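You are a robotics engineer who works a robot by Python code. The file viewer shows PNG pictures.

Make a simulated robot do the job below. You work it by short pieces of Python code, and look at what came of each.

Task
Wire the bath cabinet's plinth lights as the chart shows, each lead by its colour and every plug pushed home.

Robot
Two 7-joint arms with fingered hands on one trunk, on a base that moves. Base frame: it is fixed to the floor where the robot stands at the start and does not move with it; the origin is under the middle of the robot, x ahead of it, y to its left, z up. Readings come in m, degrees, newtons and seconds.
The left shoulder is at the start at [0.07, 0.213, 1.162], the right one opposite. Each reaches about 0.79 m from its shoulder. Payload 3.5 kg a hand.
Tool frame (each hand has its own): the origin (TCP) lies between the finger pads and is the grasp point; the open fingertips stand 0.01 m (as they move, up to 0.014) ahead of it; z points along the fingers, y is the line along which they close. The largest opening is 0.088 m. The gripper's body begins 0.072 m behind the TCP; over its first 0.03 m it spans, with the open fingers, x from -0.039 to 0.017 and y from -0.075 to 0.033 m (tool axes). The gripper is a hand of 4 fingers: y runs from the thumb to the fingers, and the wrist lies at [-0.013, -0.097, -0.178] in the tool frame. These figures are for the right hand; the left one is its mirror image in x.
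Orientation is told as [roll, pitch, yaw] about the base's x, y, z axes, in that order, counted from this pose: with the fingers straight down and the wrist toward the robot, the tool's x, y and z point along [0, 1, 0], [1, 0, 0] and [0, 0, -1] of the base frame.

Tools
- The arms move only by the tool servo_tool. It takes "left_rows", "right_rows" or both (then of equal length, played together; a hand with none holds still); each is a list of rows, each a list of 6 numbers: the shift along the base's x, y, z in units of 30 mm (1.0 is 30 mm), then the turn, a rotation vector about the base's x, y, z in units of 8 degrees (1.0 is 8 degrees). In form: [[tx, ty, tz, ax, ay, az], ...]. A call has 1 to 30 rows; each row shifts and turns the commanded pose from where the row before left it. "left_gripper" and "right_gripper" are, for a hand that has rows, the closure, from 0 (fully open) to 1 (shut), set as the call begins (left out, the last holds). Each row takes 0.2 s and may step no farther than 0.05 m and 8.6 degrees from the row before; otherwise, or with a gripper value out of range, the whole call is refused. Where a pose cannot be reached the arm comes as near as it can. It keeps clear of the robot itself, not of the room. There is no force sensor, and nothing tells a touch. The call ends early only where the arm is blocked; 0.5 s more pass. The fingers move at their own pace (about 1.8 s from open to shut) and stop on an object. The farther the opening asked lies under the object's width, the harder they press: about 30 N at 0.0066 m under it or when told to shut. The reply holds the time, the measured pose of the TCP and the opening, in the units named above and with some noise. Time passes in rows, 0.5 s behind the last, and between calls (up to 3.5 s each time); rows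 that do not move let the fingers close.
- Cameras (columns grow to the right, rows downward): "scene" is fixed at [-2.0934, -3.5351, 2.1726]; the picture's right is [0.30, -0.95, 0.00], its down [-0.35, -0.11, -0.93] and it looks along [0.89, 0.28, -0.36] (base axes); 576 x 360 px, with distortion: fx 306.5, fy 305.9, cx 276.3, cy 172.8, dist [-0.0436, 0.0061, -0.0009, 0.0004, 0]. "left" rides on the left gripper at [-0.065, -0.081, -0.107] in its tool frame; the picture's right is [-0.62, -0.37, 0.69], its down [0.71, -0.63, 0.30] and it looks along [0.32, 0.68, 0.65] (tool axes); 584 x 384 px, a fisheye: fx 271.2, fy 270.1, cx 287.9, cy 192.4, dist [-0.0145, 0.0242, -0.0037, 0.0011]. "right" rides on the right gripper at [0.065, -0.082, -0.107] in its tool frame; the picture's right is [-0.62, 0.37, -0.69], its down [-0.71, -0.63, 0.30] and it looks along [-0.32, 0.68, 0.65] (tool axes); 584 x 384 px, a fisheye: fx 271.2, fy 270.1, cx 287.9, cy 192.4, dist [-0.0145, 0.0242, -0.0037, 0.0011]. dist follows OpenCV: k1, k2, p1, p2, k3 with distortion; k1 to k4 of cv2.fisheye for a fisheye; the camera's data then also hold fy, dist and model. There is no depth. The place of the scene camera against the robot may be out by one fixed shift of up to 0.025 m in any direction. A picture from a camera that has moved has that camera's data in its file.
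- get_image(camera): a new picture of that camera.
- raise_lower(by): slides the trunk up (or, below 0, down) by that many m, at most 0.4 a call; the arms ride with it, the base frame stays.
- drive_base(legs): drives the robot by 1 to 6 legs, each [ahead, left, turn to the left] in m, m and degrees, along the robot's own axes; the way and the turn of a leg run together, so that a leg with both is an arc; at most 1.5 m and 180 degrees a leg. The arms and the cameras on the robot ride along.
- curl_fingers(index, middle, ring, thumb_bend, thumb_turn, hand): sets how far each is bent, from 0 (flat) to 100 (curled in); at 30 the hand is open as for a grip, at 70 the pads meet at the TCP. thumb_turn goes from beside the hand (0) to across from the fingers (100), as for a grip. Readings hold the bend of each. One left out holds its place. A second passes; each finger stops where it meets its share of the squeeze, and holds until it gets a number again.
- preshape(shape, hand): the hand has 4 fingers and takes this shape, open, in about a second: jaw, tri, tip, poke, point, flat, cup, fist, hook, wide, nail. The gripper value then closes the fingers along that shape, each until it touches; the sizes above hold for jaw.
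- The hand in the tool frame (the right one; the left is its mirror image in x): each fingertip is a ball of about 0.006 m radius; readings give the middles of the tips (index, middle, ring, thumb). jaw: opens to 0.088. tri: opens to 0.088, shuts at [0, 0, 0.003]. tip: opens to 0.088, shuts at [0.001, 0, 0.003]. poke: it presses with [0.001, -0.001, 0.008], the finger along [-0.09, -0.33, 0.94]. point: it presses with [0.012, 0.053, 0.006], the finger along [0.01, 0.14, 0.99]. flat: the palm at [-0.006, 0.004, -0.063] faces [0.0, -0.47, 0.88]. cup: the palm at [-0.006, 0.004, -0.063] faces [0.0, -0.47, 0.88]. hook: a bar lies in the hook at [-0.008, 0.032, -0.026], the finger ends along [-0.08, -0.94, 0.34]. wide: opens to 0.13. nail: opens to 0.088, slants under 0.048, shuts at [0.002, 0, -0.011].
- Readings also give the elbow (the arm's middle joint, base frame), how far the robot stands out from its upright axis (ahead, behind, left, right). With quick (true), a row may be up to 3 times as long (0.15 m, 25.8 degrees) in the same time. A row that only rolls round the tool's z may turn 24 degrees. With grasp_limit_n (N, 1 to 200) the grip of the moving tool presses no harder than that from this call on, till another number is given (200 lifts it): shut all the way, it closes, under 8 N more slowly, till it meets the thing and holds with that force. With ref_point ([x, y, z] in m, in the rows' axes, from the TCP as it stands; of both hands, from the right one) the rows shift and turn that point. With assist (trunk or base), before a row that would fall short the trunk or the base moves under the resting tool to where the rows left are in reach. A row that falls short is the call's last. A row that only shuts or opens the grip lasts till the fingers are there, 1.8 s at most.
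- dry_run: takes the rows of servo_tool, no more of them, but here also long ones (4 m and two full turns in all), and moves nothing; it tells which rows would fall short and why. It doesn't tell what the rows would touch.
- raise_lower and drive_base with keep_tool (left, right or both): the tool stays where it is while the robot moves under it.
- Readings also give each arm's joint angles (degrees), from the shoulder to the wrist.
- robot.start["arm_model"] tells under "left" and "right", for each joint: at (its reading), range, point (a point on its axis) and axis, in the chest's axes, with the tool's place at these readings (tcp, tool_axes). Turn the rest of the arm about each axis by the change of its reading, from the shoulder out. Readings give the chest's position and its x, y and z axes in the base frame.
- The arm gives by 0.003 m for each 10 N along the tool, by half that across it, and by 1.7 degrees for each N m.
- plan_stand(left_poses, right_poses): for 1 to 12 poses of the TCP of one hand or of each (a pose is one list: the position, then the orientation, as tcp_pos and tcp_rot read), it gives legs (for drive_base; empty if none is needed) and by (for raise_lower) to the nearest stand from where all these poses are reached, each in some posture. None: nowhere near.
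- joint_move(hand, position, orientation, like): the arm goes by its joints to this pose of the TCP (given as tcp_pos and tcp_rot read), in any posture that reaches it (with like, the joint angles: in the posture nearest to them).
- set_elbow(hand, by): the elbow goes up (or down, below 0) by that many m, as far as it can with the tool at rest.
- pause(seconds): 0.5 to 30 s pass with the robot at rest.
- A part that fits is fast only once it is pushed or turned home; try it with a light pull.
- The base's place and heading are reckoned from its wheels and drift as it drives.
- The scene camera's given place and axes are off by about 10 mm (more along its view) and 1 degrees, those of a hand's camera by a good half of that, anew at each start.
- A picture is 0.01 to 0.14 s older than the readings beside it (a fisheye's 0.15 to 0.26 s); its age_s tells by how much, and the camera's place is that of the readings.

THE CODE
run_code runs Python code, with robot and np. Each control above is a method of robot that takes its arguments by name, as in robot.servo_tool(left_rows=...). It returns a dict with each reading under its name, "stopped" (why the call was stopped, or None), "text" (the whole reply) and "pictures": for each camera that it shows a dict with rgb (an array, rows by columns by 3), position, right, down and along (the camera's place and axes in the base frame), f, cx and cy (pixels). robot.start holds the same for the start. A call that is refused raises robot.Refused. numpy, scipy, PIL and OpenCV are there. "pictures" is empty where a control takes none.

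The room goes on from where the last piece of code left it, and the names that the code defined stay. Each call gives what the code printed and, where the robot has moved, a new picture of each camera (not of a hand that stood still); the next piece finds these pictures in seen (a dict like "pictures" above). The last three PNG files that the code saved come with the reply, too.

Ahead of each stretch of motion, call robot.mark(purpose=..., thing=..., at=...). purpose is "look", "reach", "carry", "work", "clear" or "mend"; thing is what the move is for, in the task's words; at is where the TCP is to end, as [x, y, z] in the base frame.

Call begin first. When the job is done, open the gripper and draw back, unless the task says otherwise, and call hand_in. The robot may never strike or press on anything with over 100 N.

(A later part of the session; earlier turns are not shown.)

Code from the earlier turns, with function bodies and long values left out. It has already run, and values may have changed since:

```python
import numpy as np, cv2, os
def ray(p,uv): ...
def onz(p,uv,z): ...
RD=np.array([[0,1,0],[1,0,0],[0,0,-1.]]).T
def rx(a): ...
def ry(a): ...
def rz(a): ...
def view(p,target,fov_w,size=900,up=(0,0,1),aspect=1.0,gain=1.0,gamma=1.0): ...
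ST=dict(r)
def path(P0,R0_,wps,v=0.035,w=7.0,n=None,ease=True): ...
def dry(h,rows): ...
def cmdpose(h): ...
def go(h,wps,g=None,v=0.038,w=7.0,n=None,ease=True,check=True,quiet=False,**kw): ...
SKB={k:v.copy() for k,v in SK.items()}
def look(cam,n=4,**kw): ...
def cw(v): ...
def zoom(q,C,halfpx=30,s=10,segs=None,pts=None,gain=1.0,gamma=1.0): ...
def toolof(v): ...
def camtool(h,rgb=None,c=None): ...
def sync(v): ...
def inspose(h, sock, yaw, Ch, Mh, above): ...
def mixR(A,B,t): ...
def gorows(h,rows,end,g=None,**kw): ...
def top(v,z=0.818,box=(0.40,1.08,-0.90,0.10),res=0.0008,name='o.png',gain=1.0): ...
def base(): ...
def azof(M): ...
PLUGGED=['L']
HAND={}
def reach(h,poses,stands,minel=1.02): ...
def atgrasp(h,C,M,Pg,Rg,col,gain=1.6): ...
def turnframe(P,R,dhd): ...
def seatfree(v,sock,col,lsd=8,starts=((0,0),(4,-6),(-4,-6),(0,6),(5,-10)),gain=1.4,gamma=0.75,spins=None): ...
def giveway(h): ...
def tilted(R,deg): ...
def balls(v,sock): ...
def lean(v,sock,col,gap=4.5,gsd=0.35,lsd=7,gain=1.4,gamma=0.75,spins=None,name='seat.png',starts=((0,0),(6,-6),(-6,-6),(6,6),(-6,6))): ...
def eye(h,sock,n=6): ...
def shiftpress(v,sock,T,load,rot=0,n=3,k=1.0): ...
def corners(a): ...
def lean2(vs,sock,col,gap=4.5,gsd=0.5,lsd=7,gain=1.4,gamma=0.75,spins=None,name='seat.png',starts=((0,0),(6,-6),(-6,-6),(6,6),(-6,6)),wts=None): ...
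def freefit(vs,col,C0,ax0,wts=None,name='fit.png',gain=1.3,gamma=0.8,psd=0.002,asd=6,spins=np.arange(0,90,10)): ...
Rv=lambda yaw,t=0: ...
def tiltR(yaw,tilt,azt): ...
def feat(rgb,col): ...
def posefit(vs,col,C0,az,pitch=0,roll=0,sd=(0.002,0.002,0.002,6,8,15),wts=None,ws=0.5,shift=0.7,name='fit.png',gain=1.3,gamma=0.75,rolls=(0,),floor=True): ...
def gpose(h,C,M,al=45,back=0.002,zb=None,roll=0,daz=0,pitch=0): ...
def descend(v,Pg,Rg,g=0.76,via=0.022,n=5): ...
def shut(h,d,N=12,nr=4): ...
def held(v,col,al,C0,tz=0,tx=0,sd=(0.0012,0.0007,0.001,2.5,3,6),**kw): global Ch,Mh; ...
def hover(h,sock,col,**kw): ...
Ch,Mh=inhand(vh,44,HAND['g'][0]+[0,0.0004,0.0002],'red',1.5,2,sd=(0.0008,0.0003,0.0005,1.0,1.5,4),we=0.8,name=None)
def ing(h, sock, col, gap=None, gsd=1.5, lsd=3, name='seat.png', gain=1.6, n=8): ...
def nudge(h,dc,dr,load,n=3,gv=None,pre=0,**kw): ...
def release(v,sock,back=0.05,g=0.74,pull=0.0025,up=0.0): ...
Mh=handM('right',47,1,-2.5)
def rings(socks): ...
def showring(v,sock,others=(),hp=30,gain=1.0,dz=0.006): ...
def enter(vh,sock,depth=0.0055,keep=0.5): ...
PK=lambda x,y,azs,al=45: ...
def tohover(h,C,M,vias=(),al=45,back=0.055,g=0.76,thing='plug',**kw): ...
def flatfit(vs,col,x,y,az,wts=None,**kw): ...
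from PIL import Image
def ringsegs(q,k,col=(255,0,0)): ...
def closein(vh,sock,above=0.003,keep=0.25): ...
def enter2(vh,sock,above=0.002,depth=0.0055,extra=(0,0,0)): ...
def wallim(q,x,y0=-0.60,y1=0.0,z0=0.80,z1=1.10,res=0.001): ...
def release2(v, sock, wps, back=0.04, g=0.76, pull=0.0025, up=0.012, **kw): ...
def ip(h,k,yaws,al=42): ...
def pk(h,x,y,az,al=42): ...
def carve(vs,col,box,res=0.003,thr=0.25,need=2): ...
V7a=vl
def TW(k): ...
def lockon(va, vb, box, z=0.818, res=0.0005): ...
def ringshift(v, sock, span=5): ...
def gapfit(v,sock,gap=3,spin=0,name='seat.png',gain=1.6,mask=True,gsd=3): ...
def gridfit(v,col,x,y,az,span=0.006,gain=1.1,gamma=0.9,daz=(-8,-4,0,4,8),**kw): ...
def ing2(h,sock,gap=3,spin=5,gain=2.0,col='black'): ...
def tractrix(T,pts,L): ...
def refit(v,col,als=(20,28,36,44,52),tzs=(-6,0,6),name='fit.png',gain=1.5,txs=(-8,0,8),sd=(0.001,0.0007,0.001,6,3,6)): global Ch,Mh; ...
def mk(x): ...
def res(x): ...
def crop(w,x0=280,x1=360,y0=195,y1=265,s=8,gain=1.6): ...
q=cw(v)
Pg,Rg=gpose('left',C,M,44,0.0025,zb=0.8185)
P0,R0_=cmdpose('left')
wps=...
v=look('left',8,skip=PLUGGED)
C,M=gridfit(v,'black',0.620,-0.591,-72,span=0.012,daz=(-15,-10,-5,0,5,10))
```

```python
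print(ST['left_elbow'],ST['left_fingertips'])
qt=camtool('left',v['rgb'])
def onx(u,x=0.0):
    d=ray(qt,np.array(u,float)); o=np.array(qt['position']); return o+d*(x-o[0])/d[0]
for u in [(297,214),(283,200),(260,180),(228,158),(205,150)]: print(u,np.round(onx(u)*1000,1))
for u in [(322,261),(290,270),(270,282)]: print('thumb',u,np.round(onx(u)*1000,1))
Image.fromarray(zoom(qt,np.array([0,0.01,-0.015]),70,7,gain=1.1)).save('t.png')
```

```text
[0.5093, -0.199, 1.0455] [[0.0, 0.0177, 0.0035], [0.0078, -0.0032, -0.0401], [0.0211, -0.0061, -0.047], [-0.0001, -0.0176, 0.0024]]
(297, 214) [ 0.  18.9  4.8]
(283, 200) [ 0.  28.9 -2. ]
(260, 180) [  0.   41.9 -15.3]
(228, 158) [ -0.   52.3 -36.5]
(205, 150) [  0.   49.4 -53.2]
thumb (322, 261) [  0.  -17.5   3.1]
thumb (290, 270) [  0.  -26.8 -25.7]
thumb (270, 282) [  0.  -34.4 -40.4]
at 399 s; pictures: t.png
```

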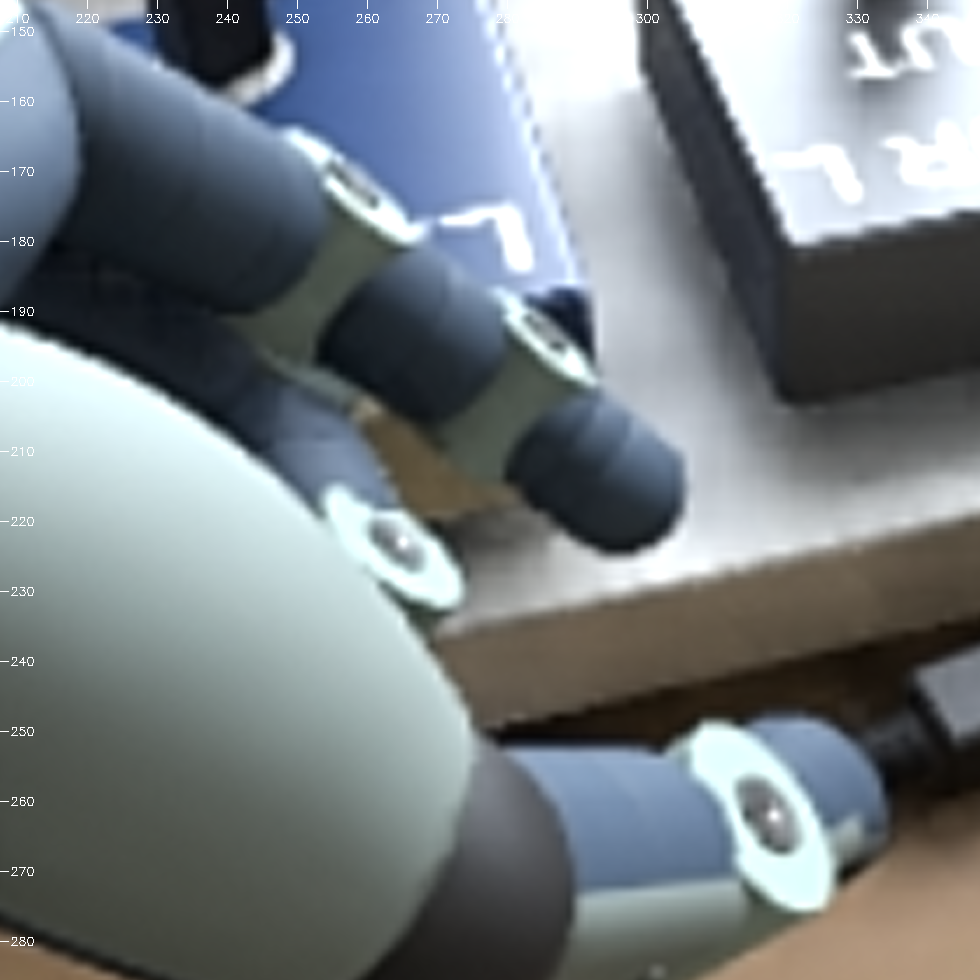

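```python
sync(v); P0,R0_=cmdpose('left'); ti=np.array([0.0,0.0183,0.004])
u=M[:,1]*[1,1,0]; u/=np.linalg.norm(u); print(u)
for yw in (40,45,50):
    Rr=rz(yw)@rx(-40)@RD
    B0=C+0.008*u-0.003*M[:,0]; B0[2]=0.8232; B1=B0-0.045*np.array([np.cos(np.radians(10)),np.sin(np.radians(10)),0]); B1[2]=0.822
    wps=[(B0-Rr@ti+[0,0,0.022],Rr),(B0-Rr@ti,Rr),(B1-Rr@ti,Rr)]
    print(yw,np.round(wps[1][0],3),dry('left',path(P0,R0_,wps,0.015,6))[:300])
    sc,Q=reach('left',wps[1:],[tuple(base())+(1.27,),tuple(base())+(1.2,)],minel=0.98); print(np.round(sc),np.round(Q))
```

```text
[ 0.9545  0.2981 -0.    ]
40 [ 0.608 -0.597  0.826] every row is in reach
[[19. 20.]
 [20. 15.]] [[[ 43.  32. 128.  48.  28.  83.  12.]
  [ 38.  22. 127.  45. -35.  86. -42.]]

 [[ 39.  33. 126.  60. -50.  95. -61.]
  [ 43.  28. 116.  57. -60. 100. -65.]]]
45 [ 0.609 -0.598  0.826] every row is in reach
[[18. 18.]
 [19. 14.]] [[[ 45.  28. 129.  41.  24.  84.  10.]
  [ 42.  23. 129.  44.  -5.  90. -13.]]

 [[ 42.  29. 125.  52. -54.  96. -63.]
  [ 45.  24. 117.  49. -59. 101. -63.]]]
50 [ 0.61  -0.599  0.826] every row is in reach
[[15. 15.]
 [19. 14.]] [[[ 45.  24. 132.  35.   2.  85.  -9.]
  [ 46.  20. 130.  35.   2.  89.  -6.]]

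 [[ 45.  25. 126.  43. -54.  96. -61.]
  [ 47.  20. 120.  42. -56. 101. -60.]]]
at 399 s; pictures: scene
```

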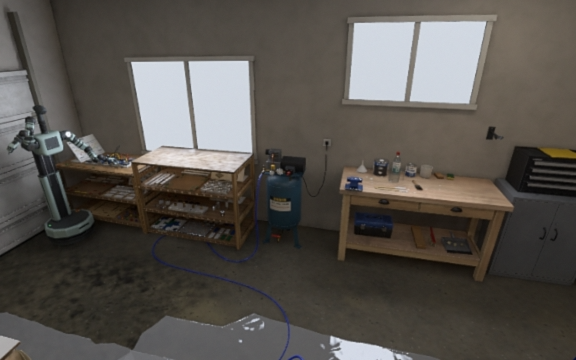

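```python
Rr=rz(44)@rx(-40)@RD
robot.mark(purpose='work',thing='slide black plug away from the board edge',at=list(map(float,B1-Rr@ti)))
r=go('left',[(B0-Rr@ti+[-0.004,0.008,0.03],mixR(R0_,Rr,0.8)),(B0-Rr@ti+[0,0,0.016],Rr)],n=6)
```

```text
left 6 rows; stopped None pos [ 0.6102 -0.598   0.8449] err mm [ 1.4 -0.1  2.6] rot err [-0.  -0.3  0.2] w 0.0238 q [39.3, 20.3, 136.5, 38.0, -51.4, 79.5, -62.2] chest z 1.2714
at 400 s; pictures: scene, left
```

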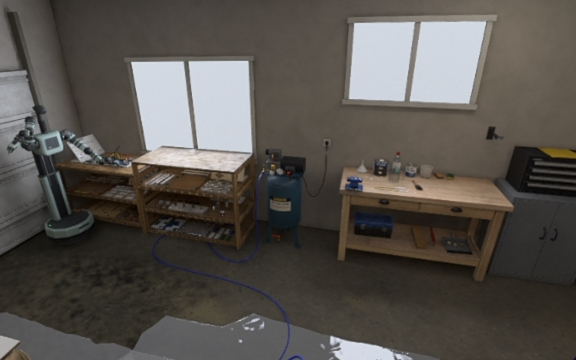

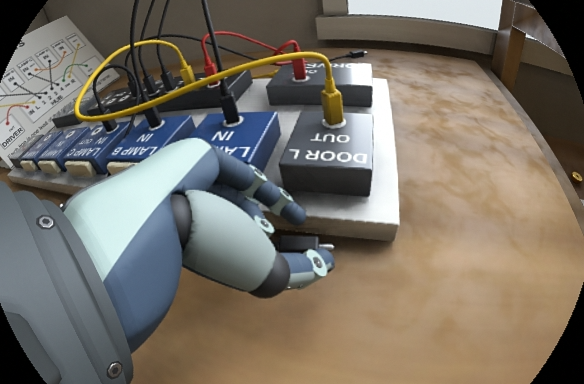

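```python
v=look('left',8,skip=PLUGGED); C,M=gridfit(v,'black',C[0],C[1],azof(M),span=0.006); Pt,Rt=toolof(v); I=Pt+Rt@ti
print('index rel plug (along, across, up) mm',np.round(M.T@(I-C)*1000,1),'elbow',ST['left_elbow'])
```

```text
left 3 ['D', 'COUT', '4']
black centre [ 0.6171 -0.5914  0.818 ] az -75.2 pitch -0.8 roll 1.2 shifts [] costs [(-105.1, 1)]
index rel plug (along, across, up) mm [ 0.5  8.  23.4] elbow [0.4211, -0.3167, 1.0646]
at 400 s; pictures: fit.png
```

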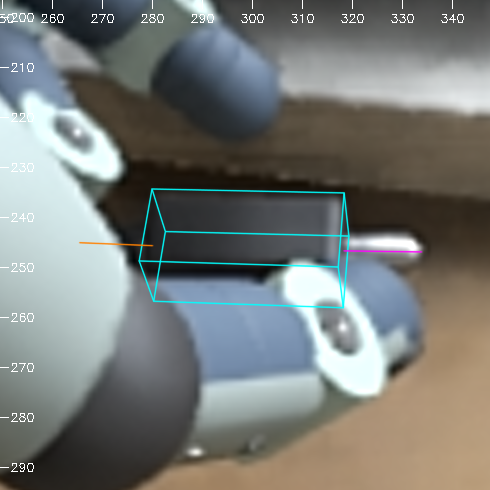

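```python
sync(v); P0,R0_=cmdpose('left'); Pd=P0+[-0.0005,0.002,-0.0185]; Pe=Pd+[-0.045,-0.005,-0.002]; Pf=Pe+[0.003,0.012,0.028]
rows=path(P0,R0_,[(Pd,R0_)],n=3,ease=False)+[[0.]*6]+path(Pd,R0_,[(Pe,R0_)],n=5)
t=dry('left',rows); print(t)
if 'every row' in t: r=gorows('left',rows,(Pe,R0_))
```

```text
every row is in reach
left 9 rows; stopped None pos [ 0.5687 -0.5991  0.8298] err [4.7 4.4 5.6] w 0.023 q [40.0, 16.4, 130.9, 35.5, -50.1, 82.2, -55.5] chest z 1.2701
at 403 s; pictures: scene, left
```

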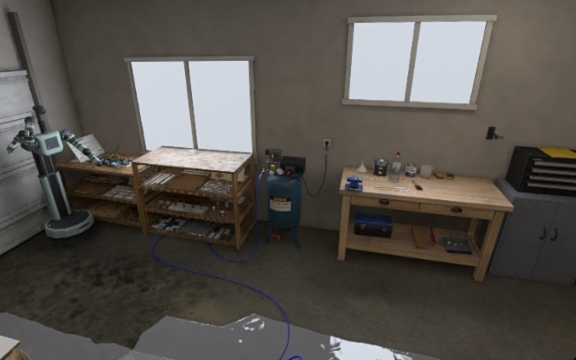

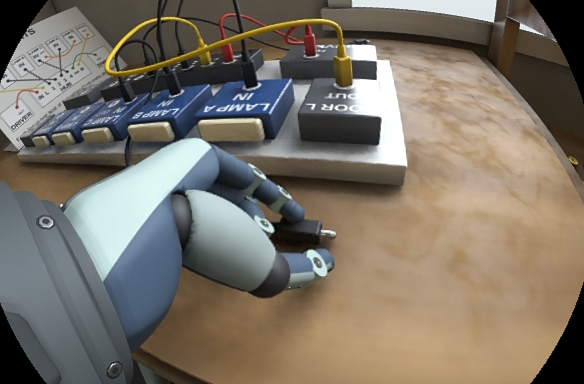

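```python
v=look('left',8,skip=PLUGGED); Pt,Rt=toolof(v); I=Pt+Rt@ti; print(I)
top(v,box=(0.50,0.68,-0.68,-0.48),res=0.00025,z=0.818,gain=1.1);
```

```text
left 1 ['COUT']
[ 0.5837 -0.5915  0.8269]
at 403 s; pictures: o.png
```

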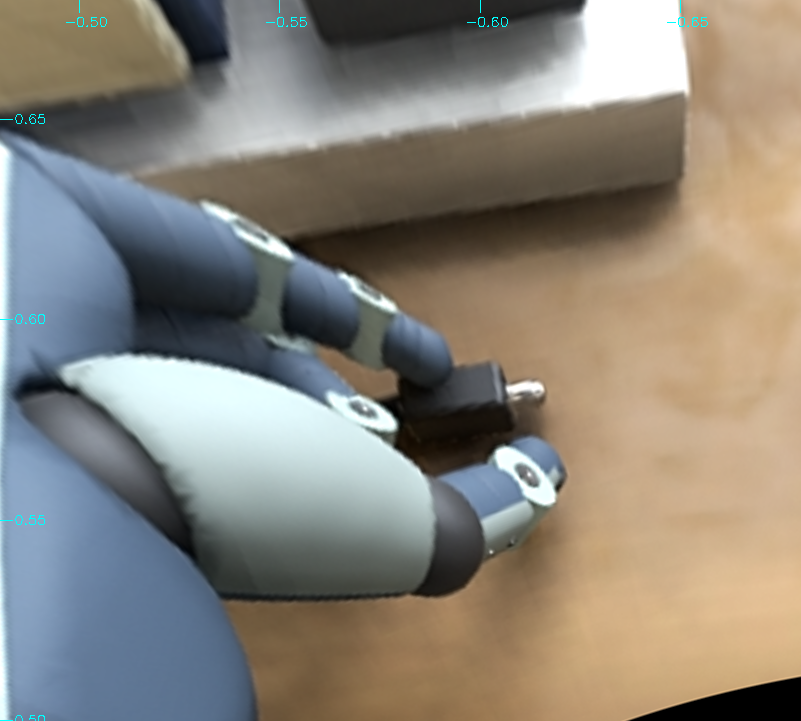

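```python
C=np.array([0.579,-0.593,0.8181]); M=rz(-79); Pg,Rg=gpose('left',C,M,44,0.0025,zb=0.8185); P0,R0_=cmdpose('left')
robot.mark(purpose='reach',thing='black lead free plug',at=list(map(float,Pg)))
r=go('left',[(P0+[0.004,0.004,0.02],mixR(R0_,Rg,0.05)),(Pg-Rg[:,2]*0.035+[0,0,0.008],Rg)],v=0.015,w=7)
```

```text
left 8 rows; stopped None pos [ 0.5763 -0.561   0.8525] err mm [ 2.3  3.2 -1. ] rot err [0.4 0.3 0.2] w 0.0218 q [11.6, 42.3, 139.2, 86.7, -46.0, 69.2, -66.9] chest z 1.2711
at 405 s; pictures: scene, left
```

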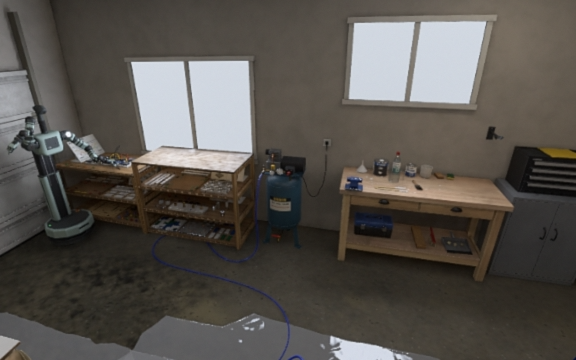

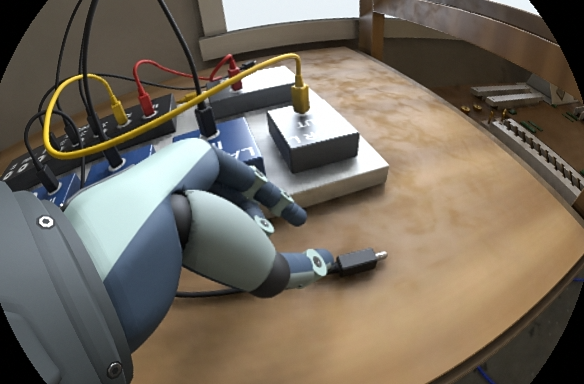

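```python
v=look('left',8,skip=PLUGGED); C,M=gridfit(v,'black',C[0],C[1],-79,span=0.008,daz=(-10,-5,0,5,10),sd=(0.001,0.001,0.0008,3,2,8)); print(ST['left_elbow'])
```

```text
left 1 ['DIM']
black centre [ 0.5714 -0.594   0.8181] az -87.0 pitch 1.8 roll 0.9 shifts [] costs [(-85.2, 1)]
[0.5209, -0.1876, 1.0492]
at 405 s; pictures: fit.png
```

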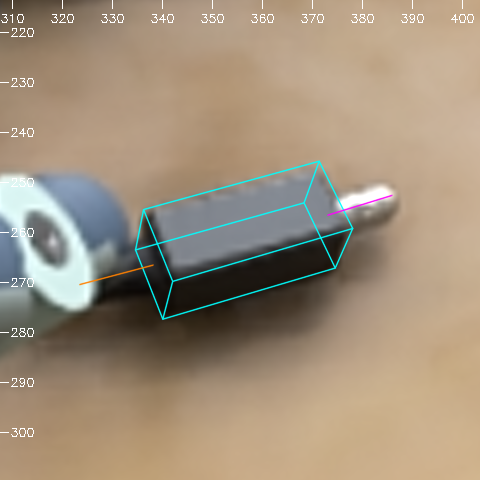

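```python
Pg,Rg=gpose('left',C,M,46,0.0025,zb=0.8182,daz=2); r=descend(v,Pg,Rg,g=0.76,via=0.018)
```

```text
left 5 rows; stopped None pos [ 0.5719 -0.5884  0.821 ] err mm [0.3 0.6 1.1] rot err [-0.7 -0.2  0.2] w 0.0222 q [14.4, 40.8, 136.3, 76.5, -33.9, 57.2, -54.7] chest z 1.2707
at 407 s; pictures: scene, left
```

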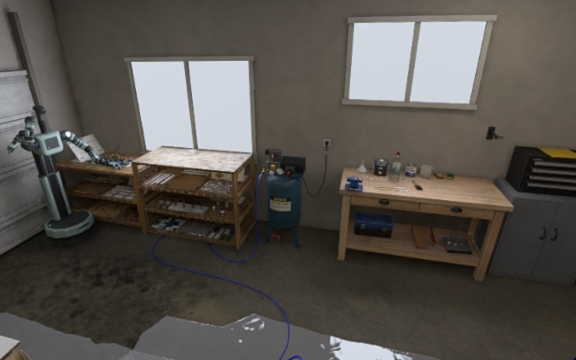

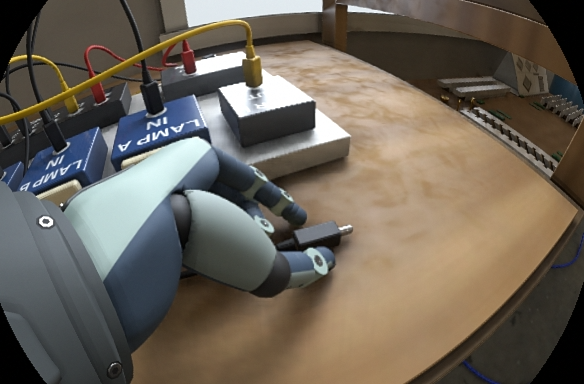

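```python
dfix=atgrasp('left',C,M,Pg,Rg,'black',gain=1.1)
```

```text
left 0 []
hand is off by (readings) mm [ 0.1 -0.1  1. ] | plug seen along/across/az [ 1.5 -1.6 -2.6] -> fix [-1.5 -1.6 -1. ]
at 407 s; pictures: t.png
```

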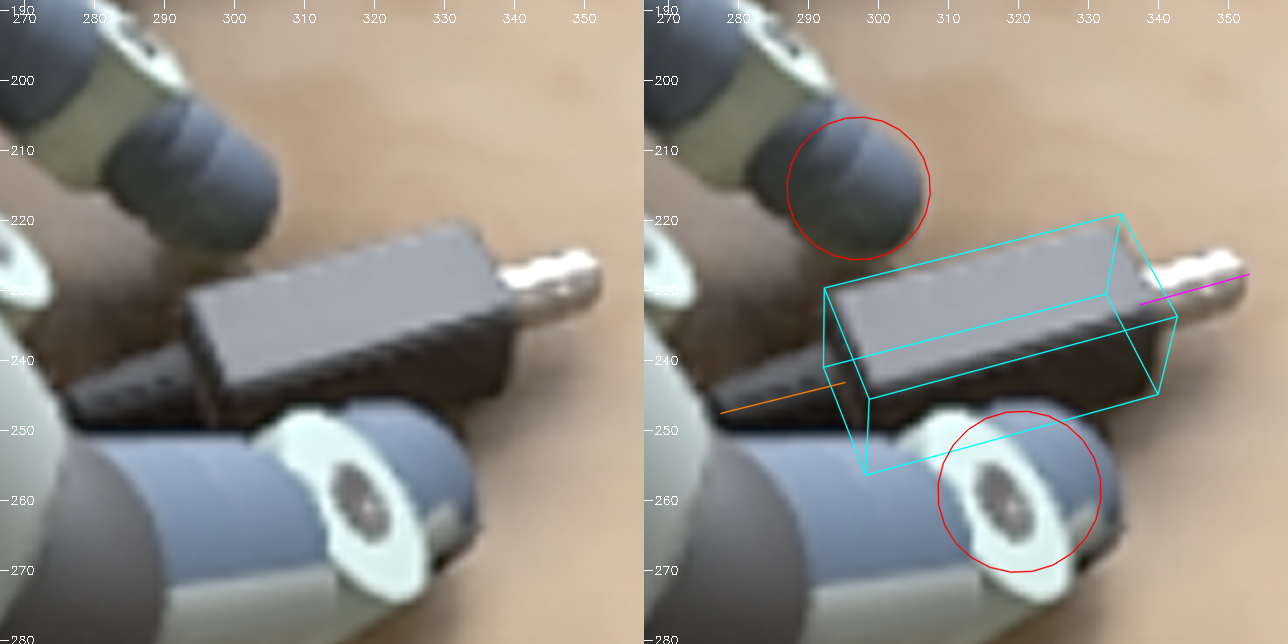

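```python
r=shut('left',dfix*[1,1,0.4],N=15,nr=4)
```

```text
left 4 rows; stopped None pos [ 0.5694 -0.5885  0.8206] err [-0.7  2.1  1.1] w 0.0079 q [15.5, 41.5, 134.3, 76.6, -33.1, 58.1, -52.8] chest z 1.2702
at 408 s; pictures: scene, left
```

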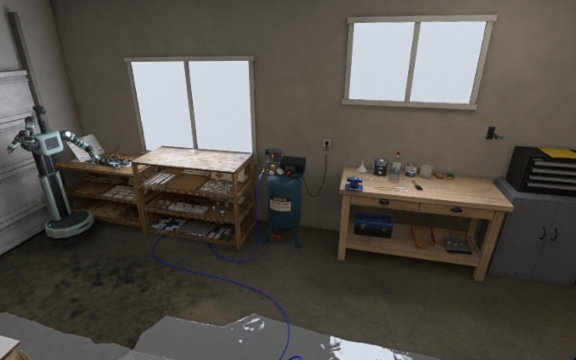

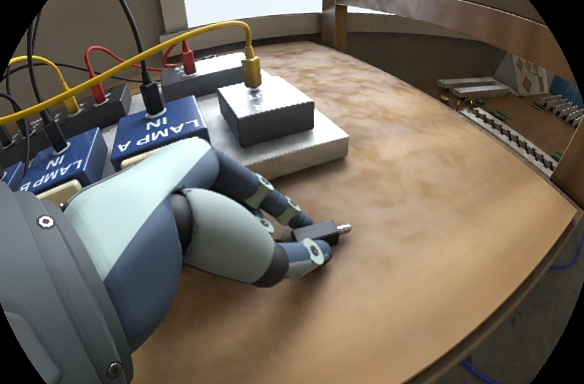

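```python
v=look('left',6,skip=list(SKB)); held(v,'black',46,Rg.T@(C-Pg),0,0,gain=1.1); print(Ch,HAND['ang'])
P0,R0_=cmdpose('left')
for yw in (-60,-75,-85):
    Ph,Rh=inspose('left','4',yw,Ch,Mh,0.009)
    wps=[(P0+[-0.004,0.005,0.03],R0_),(np.array([0.56,-0.50,0.93]),mixR(R0_,Rh,0.2)),(np.array([0.60,-0.36,0.985]),mixR(R0_,Rh,0.55)),(np.array([0.69,-0.25,0.96]),mixR(R0_,Rh,0.9)),(Ph+[-0.005,0.003,0.025],Rh),(Ph,Rh)]
    rows=path(P0,R0_,wps,0.03,7); print(yw,len(rows),dry('left',rows)[:400])
```

```text
left 0 []
in hand: d(mm) [ 0.4 -0.4  0.5] alpha,tz,tx [47.5 -7.  -1. ] tip [-0.0179 -0.0038  0.0213]
pinch on the plug: along -3.0, side 0.7, up -0.5 mm
[-0.0028 -0.0011  0.0048] [47.4875 -6.9602 -1.012 ]
-60 20 every row is in reach
-75 21 left hand would fall short: row 14, 15, 16, 17, 18, 19, 20, 21 (row 14: joint 2, 3, 4 at its end (1 is at the shoulder); short by 0.033 m and 7.0 degrees; another posture of the arm reaches the last pose; with assist the robot looks for a place from which the rows are in reach)
-85 22 left hand would fall short: row 12 (row 12: joint 5 at its end (1 is at the shoulder); short by 0.025 m and 7.0 degrees; another posture of the arm reaches the last pose; with assist the robot looks for a place from which the rows are in reach)
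at 408 s; pictures: scene, fit.png
```

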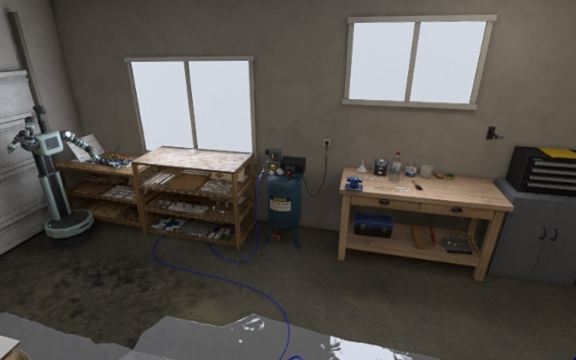

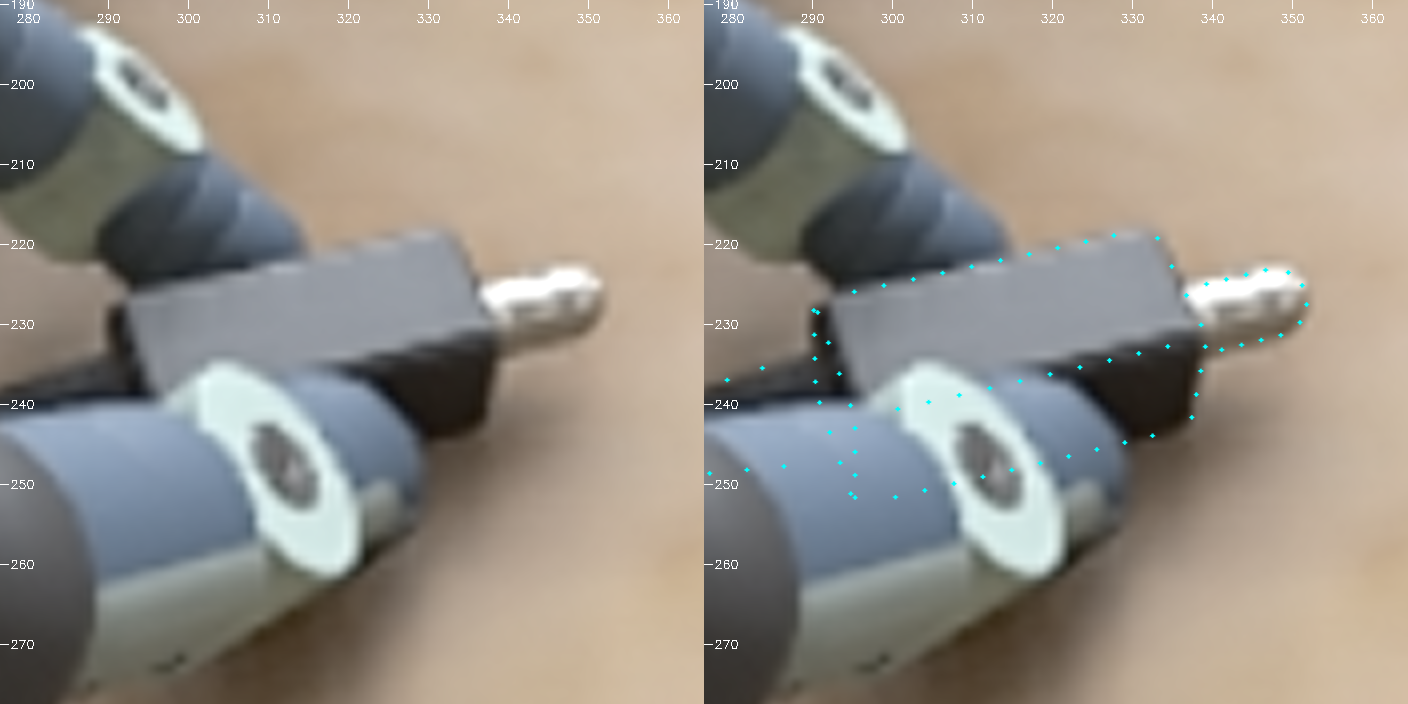

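```python
sc,Q=reach('left',ip('left','4',[-90,-100,-110],46),[tuple(base())+(1.27,)]); print(np.round(sc),np.round(Q))
Ph,Rh=inspose('left','4',-100,Ch,Mh,0.009); Rv=lambda yw,tl: rz(yw)@rx(tl)@RD
cands={
'a':[(P0+[-0.004,0.005,0.03],R0_),(np.array([0.56,-0.52,0.92]),Rv(-25,-38)),(np.array([0.59,-0.40,0.98]),Rv(-70,-20)),(np.array([0.68,-0.27,0.975]),Rv(-95,15)),(Ph+[-0.008,0.003,0.03],Rh),(Ph,Rh)],
'b':[(P0+[-0.004,0.005,0.03],R0_),(np.array([0.56,-0.52,0.92]),Rv(-15,-20)),(np.array([0.59,-0.42,0.98]),Rv(-50,10)),(np.array([0.68,-0.28,0.975]),Rv(-85,30)),(Ph+[-0.008,0.003,0.03],Rh),(Ph,Rh)],
'c':[(P0+[-0.004,0.005,0.03],R0_),(np.array([0.56,-0.54,0.92]),Rv(-45,-35)),(np.array([0.59,-0.42,0.98]),Rv(-90,-25)),(np.array([0.68,-0.27,0.975]),Rv(-100,10)),(Ph+[-0.008,0.003,0.03],Rh),(Ph,Rh)],
'd':[(P0+[-0.004,0.005,0.03],R0_),(np.array([0.56,-0.54,0.92]),Rv(-25,-10)),(np.array([0.59,-0.45,0.98]),Rv(-65,20)),(np.array([0.69,-0.29,0.975]),Rv(-95,35)),(Ph+[-0.008,0.003,0.03],Rh),(Ph,Rh)]}
for k,wps in cands.items():
    rows=path(P0,R0_,wps,0.03,7); print(k,len(rows),dry('left',rows)[:260])
```

```text
[[37. 33. 29.]] [[[  45.  100.   51.  106.  -47.   34. -133.]
  [  44.  100.   48.  102.  -51.   23. -137.]
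  [  43.   99.   45.   96.  -55.   12. -139.]]]
a 26 every row is in reach
b 24 every row is in reach
c 29 every row is in reach
d 27 every row is in reach
at 408 s; pictures: scene
```

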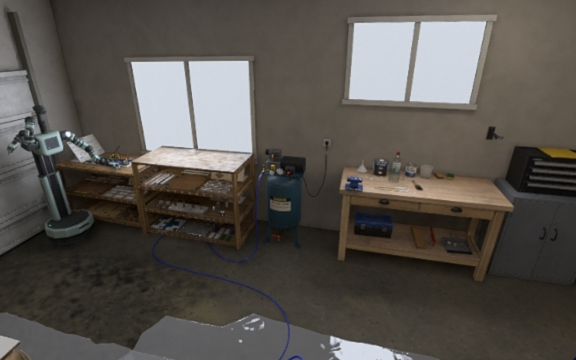

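```python
robot.mark(purpose='carry',thing='black lead plug to HUB 4',at=list(map(float,Ph)))
wps=[(P0+[-0.004,0.005,0.03],R0_),(np.array([0.555,-0.53,0.925]),Rv(-15,-20)),(np.array([0.58,-0.42,0.99]),Rv(-50,10)),(np.array([0.675,-0.27,0.98]),Rv(-85,30)),(Ph+[-0.012,0.005,0.04],Rh),(Ph+[0,0,0.012],Rh)]
r=go('left',wps,v=0.028,w=6.5)
```

```text
left 26 rows; stopped None pos [ 0.7478 -0.2606  0.9057] err mm [-0.4  0.9 -1.5] rot err [ 0.4  0.4 -0.3] w 0.007 q [94.5, 132.6, 38.7, 106.0, -15.1, 4.3, -155.8] chest z 1.2693
at 414 s; pictures: scene, left
```

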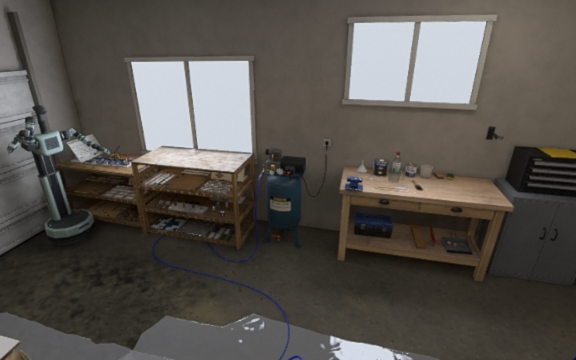

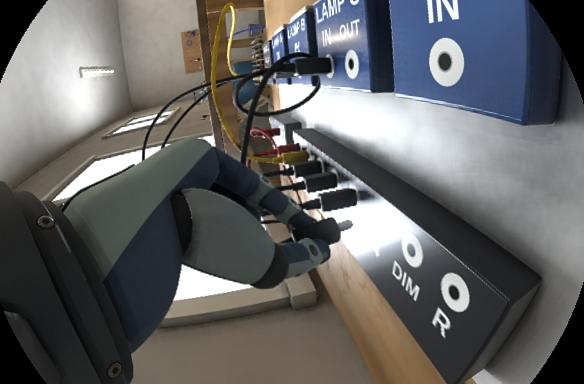

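```python
vh=hover('left','4','black'); showring(vh,'4',others=('DIM','3'),hp=70,gain=1.2,dz=0.012); print(ST['left_elbow'])
```

```text
left 3 ['D', 'COUT', 'R']
('left', [-4.0, 3.7, 0.6], [-0.22, -0.26, 0.21]) ('right', [1.1, -0.1, 3.5], [0.66, -0.56, -0.21]) sd [[0.2, 0.2, 0.3], [0.2, 0.2, 0.2]]
stand 11 [ 1.88 35.21  3.33] z 0.8582
  left 11 3 rms 0.02 max 0.03 [ 0.4 -1.2 -1. ] [ 0.03 -0.03 -0.07]
in hand: d(mm) [ 1.   0.  -0.1] alpha,tz,tx [43.2 -3.6  1.4] tip [-0.0198 -0.0025  0.021 ]
pinch on the plug: along -4.0, side 0.8, up -0.1 mm
tip - socket (mm) [-1.5 -0.7 17.6] axis [-0.091 -0.037 -0.995]
uhz: index [ 8.6 -0.9 43.1] thumb [-10.5   0.1  42.8] mid [-0.9 -0.4 43. ] | tool [-1.7  8.1  4.3] [ -1.2 -10.9   2.3] | hand-cmd xyz [-0.6  0.4 -2.5]
[0.5635, 0.0626, 1.2321]
at 414 s; pictures: fit.png, t.png
```

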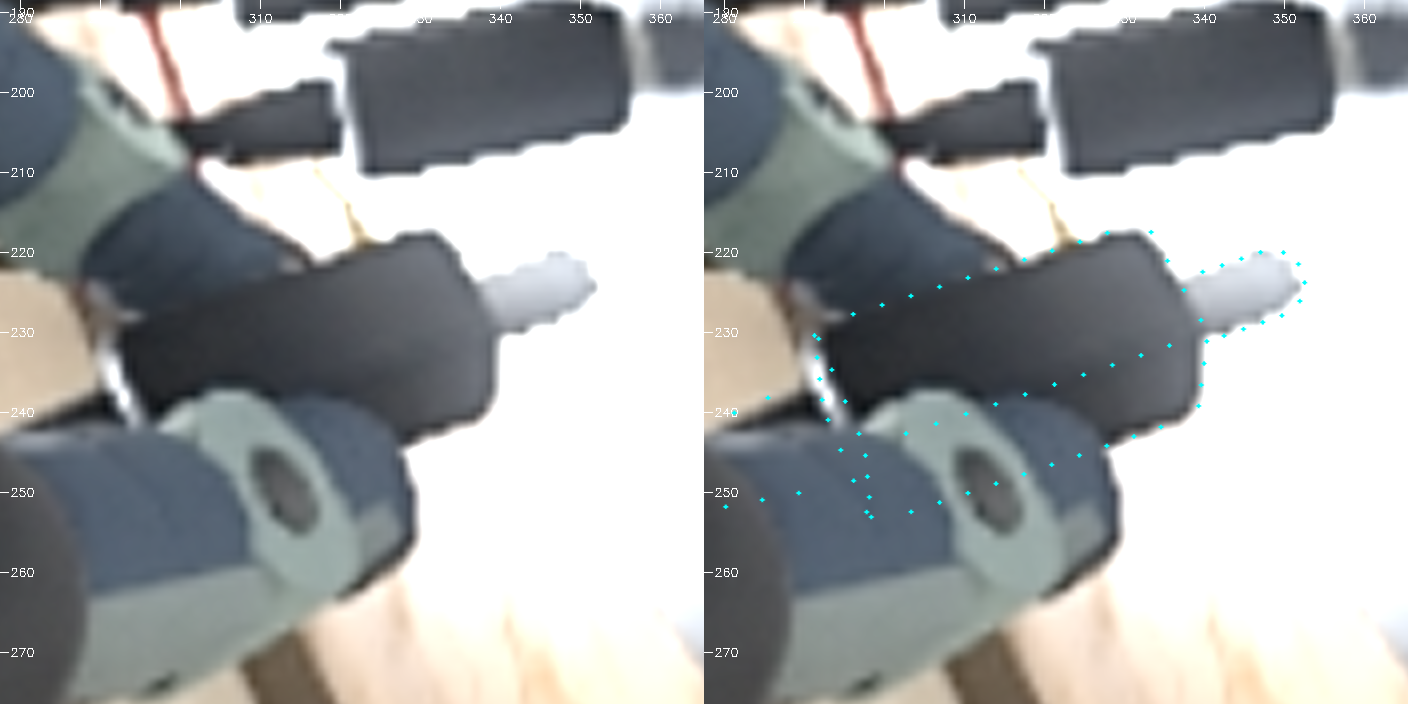

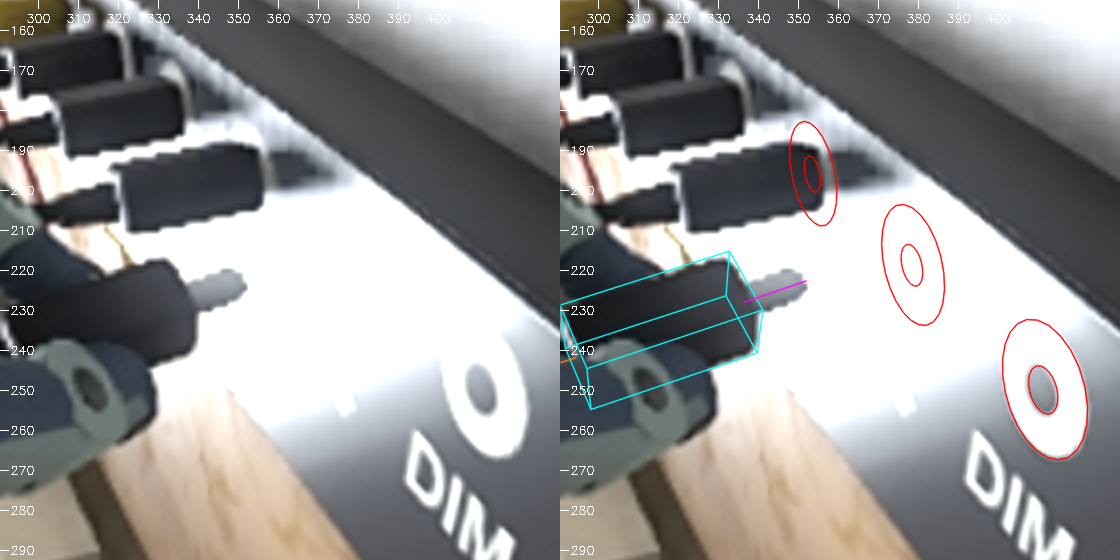

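```python
r=closein(vh,'4',above=0.005,keep=0.0)
```

```text
left 3 rows; stopped None pos [ 0.7455 -0.2607  0.8933] err mm [-1.   0.8  1.3] rot err [-0.5 -0.2 -0.1] w 0.007 q [95.4, 128.7, 30.5, 105.4, -25.0, 8.9, -160.9] chest z 1.2727
at 416 s; pictures: scene, left
```

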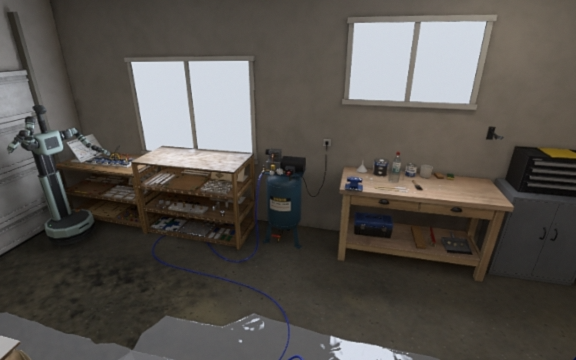

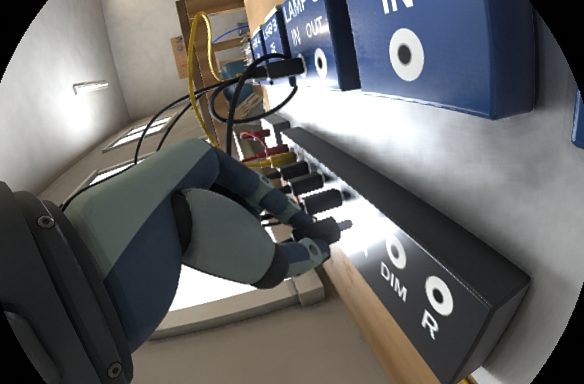

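```python
vh=hover('left','4','black'); showring(vh,'4',others=('DIM','3'),hp=60,gain=0.9,dz=0.006)
```

```text
left 2 ['D', 'R']
('left', [-4.0, 3.7, 0.7], [-0.22, -0.26, 0.21]) ('right', [1.1, -0.1, 3.5], [0.65, -0.56, -0.21]) sd [[0.2, 0.2, 0.3], [0.2, 0.2, 0.2]]
stand 11 [ 2.02 35.31  3.35] z 0.8581
  left 11 2 rms 0.02 max 0.03 [-0.3 -0.3  0. ] [ 0.01 -0.03 -0.05]
in hand: d(mm) [ 0.1  0.1 -0. ] alpha,tz,tx [43.1 -2.5  2.7] tip [-0.0199 -0.002   0.0211]
pinch on the plug: along -4.0, side 0.8, up -0.1 mm
tip - socket (mm) [-0.7 -0.2  7. ] axis [-0.001 -0.022 -1.   ]
uhz: index [ 8.7  0.6 32.4] thumb [-10.4   1.7  32.8] mid [-0.9  1.2 32.6] | tool [-1.7  8.1  4.3] [ -1.2 -10.9   2.3] | hand-cmd xyz [-0.6  0.6  2.1]
at 416 s; pictures: fit.png, t.png
```

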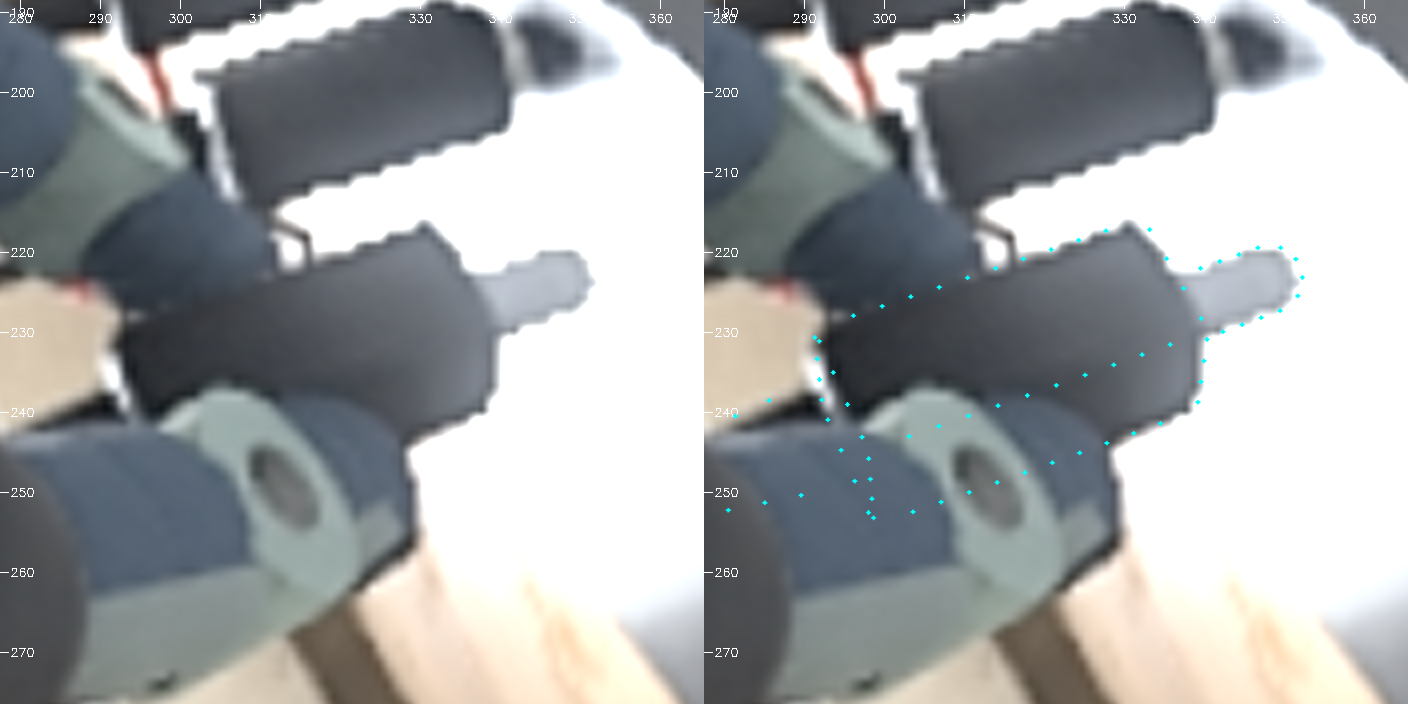

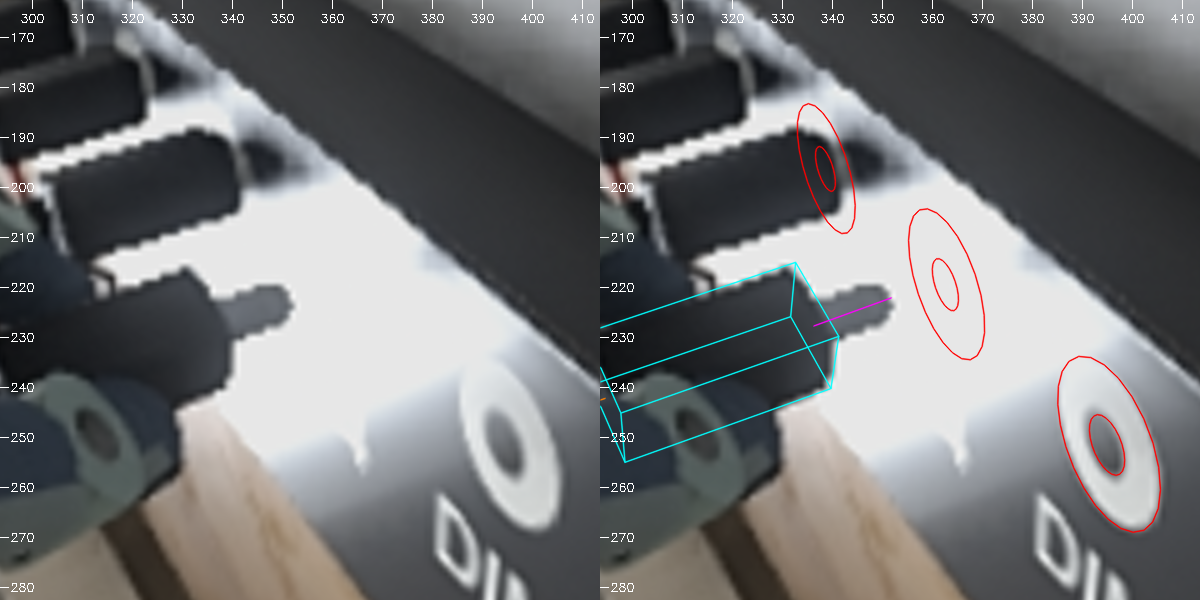

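```python
r=enter(vh,'4',keep=0.0,depth=0.0048)
```

```text
left 5 rows; stopped None pos [ 0.7481 -0.2607  0.883 ] err mm [1.5 0.7 0.7] rot err [-0.2 -0.2 -0. ] w 0.0086 q [97.5, 127.3, 27.9, 103.2, -25.1, 9.3, -160.9] chest z 1.2732
at 418 s; pictures: scene, left
```

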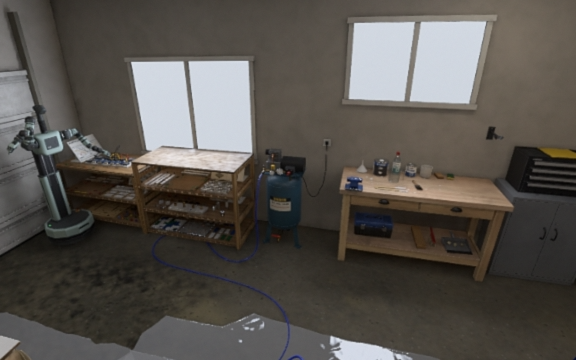

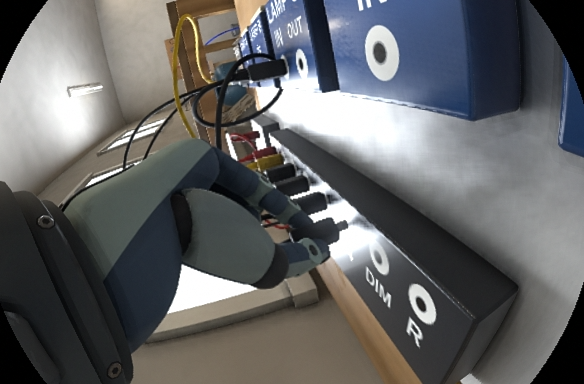

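```python
v=ing('left','4','black',gain=1.0)
```

```text
left 2 ['D', 'R']
uhz: index [ 8.5  0.2 22.7] thumb [-10.2   0.6  22.4] mid [-0.8  0.4 22.6] | tool [-1.3  7.7  3. ] [ -1.2 -10.9   2.3] | hand-cmd xyz [0.4 0.1 1.2]
tip - socket (mm) [ 0.4 -0.1 -3.6] axis [ 0.001 -0.002 -1.   ]
GAP 7.2 lean across (toward index) -1.2 along ray 0.2 spin 0 | hand offset across/along mm -0.2 0.3
at 418 s; pictures: seat.png
```

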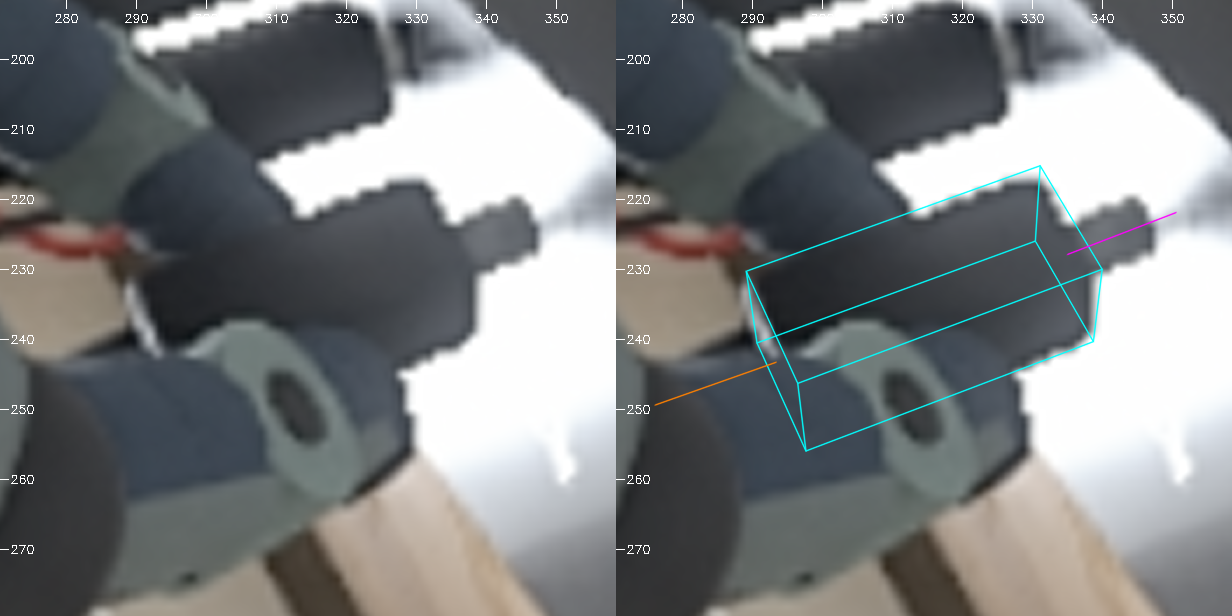

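```python
print(giveway('left'))
r=nudge('left',0.0,0.3,7.0,n=4,pre=2,g=1.0,grasp_limit_n=26)
```

```text
[ 0.4553 -0.9134  1.    ]
left 6 rows; stopped None pos [ 0.745  -0.2598  0.8795] err [-0.2 -1.4  4.2] w 0.0058 q [98.5, 127.3, 26.6, 102.7, -25.8, 9.1, -161.3] chest z 1.2737
at 419 s; pictures: scene
```

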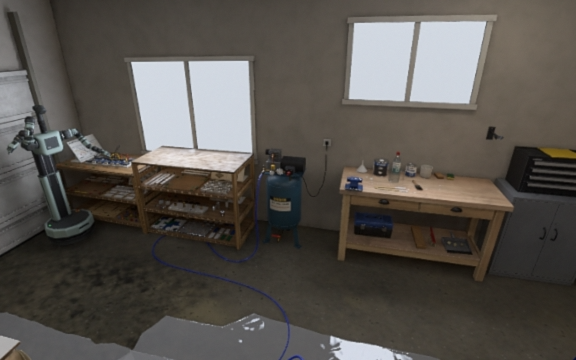

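```python
v=ing('left','4','black',gain=1.0,gap=4.5)
```

```text
left 2 ['D', 'R']
uhz: index [ 7.7  1.3 19.7] thumb [-8.1  0.6 19.6] mid [-0.2  0.9 19.6] | tool [-1.3  7.7  3. ] [-0.3 -8.1  3. ] | hand-cmd xyz [ 0.7 -2.1  5.1]
tip - socket (mm) [-0.5  0.7 -6.7] axis [ 0.004 -0.008 -1.   ]
GAP 5.2 lean across (toward index) 0.4 along ray 2.4 spin -2 | hand offset across/along mm -0.1 -0.8
at 419 s; pictures: seat.png
```

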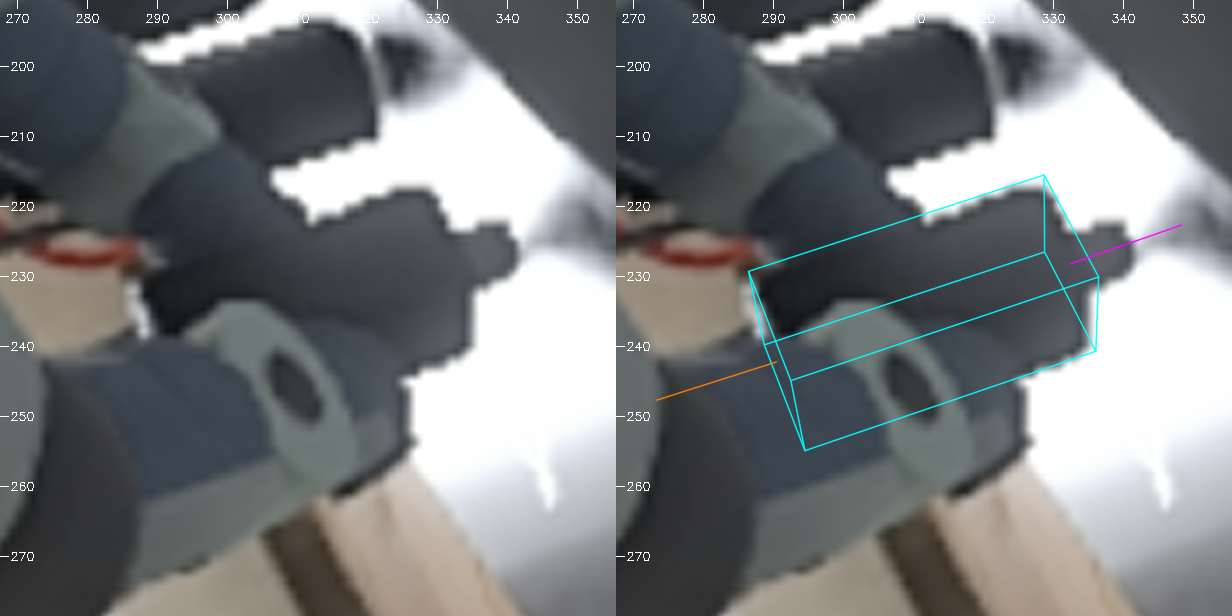

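```python
r=nudge('left',-0.2,0.6,6.5,n=4)
```

```text
left 4 rows; stopped None pos [ 0.7459 -0.2593  0.8748] err [ 1.6 -3.6  6. ] w 0.0059 q [96.5, 124.7, 24.4, 102.2, -30.2, 9.5, -159.3] chest z 1.2692
at 420 s; pictures: scene, left
```

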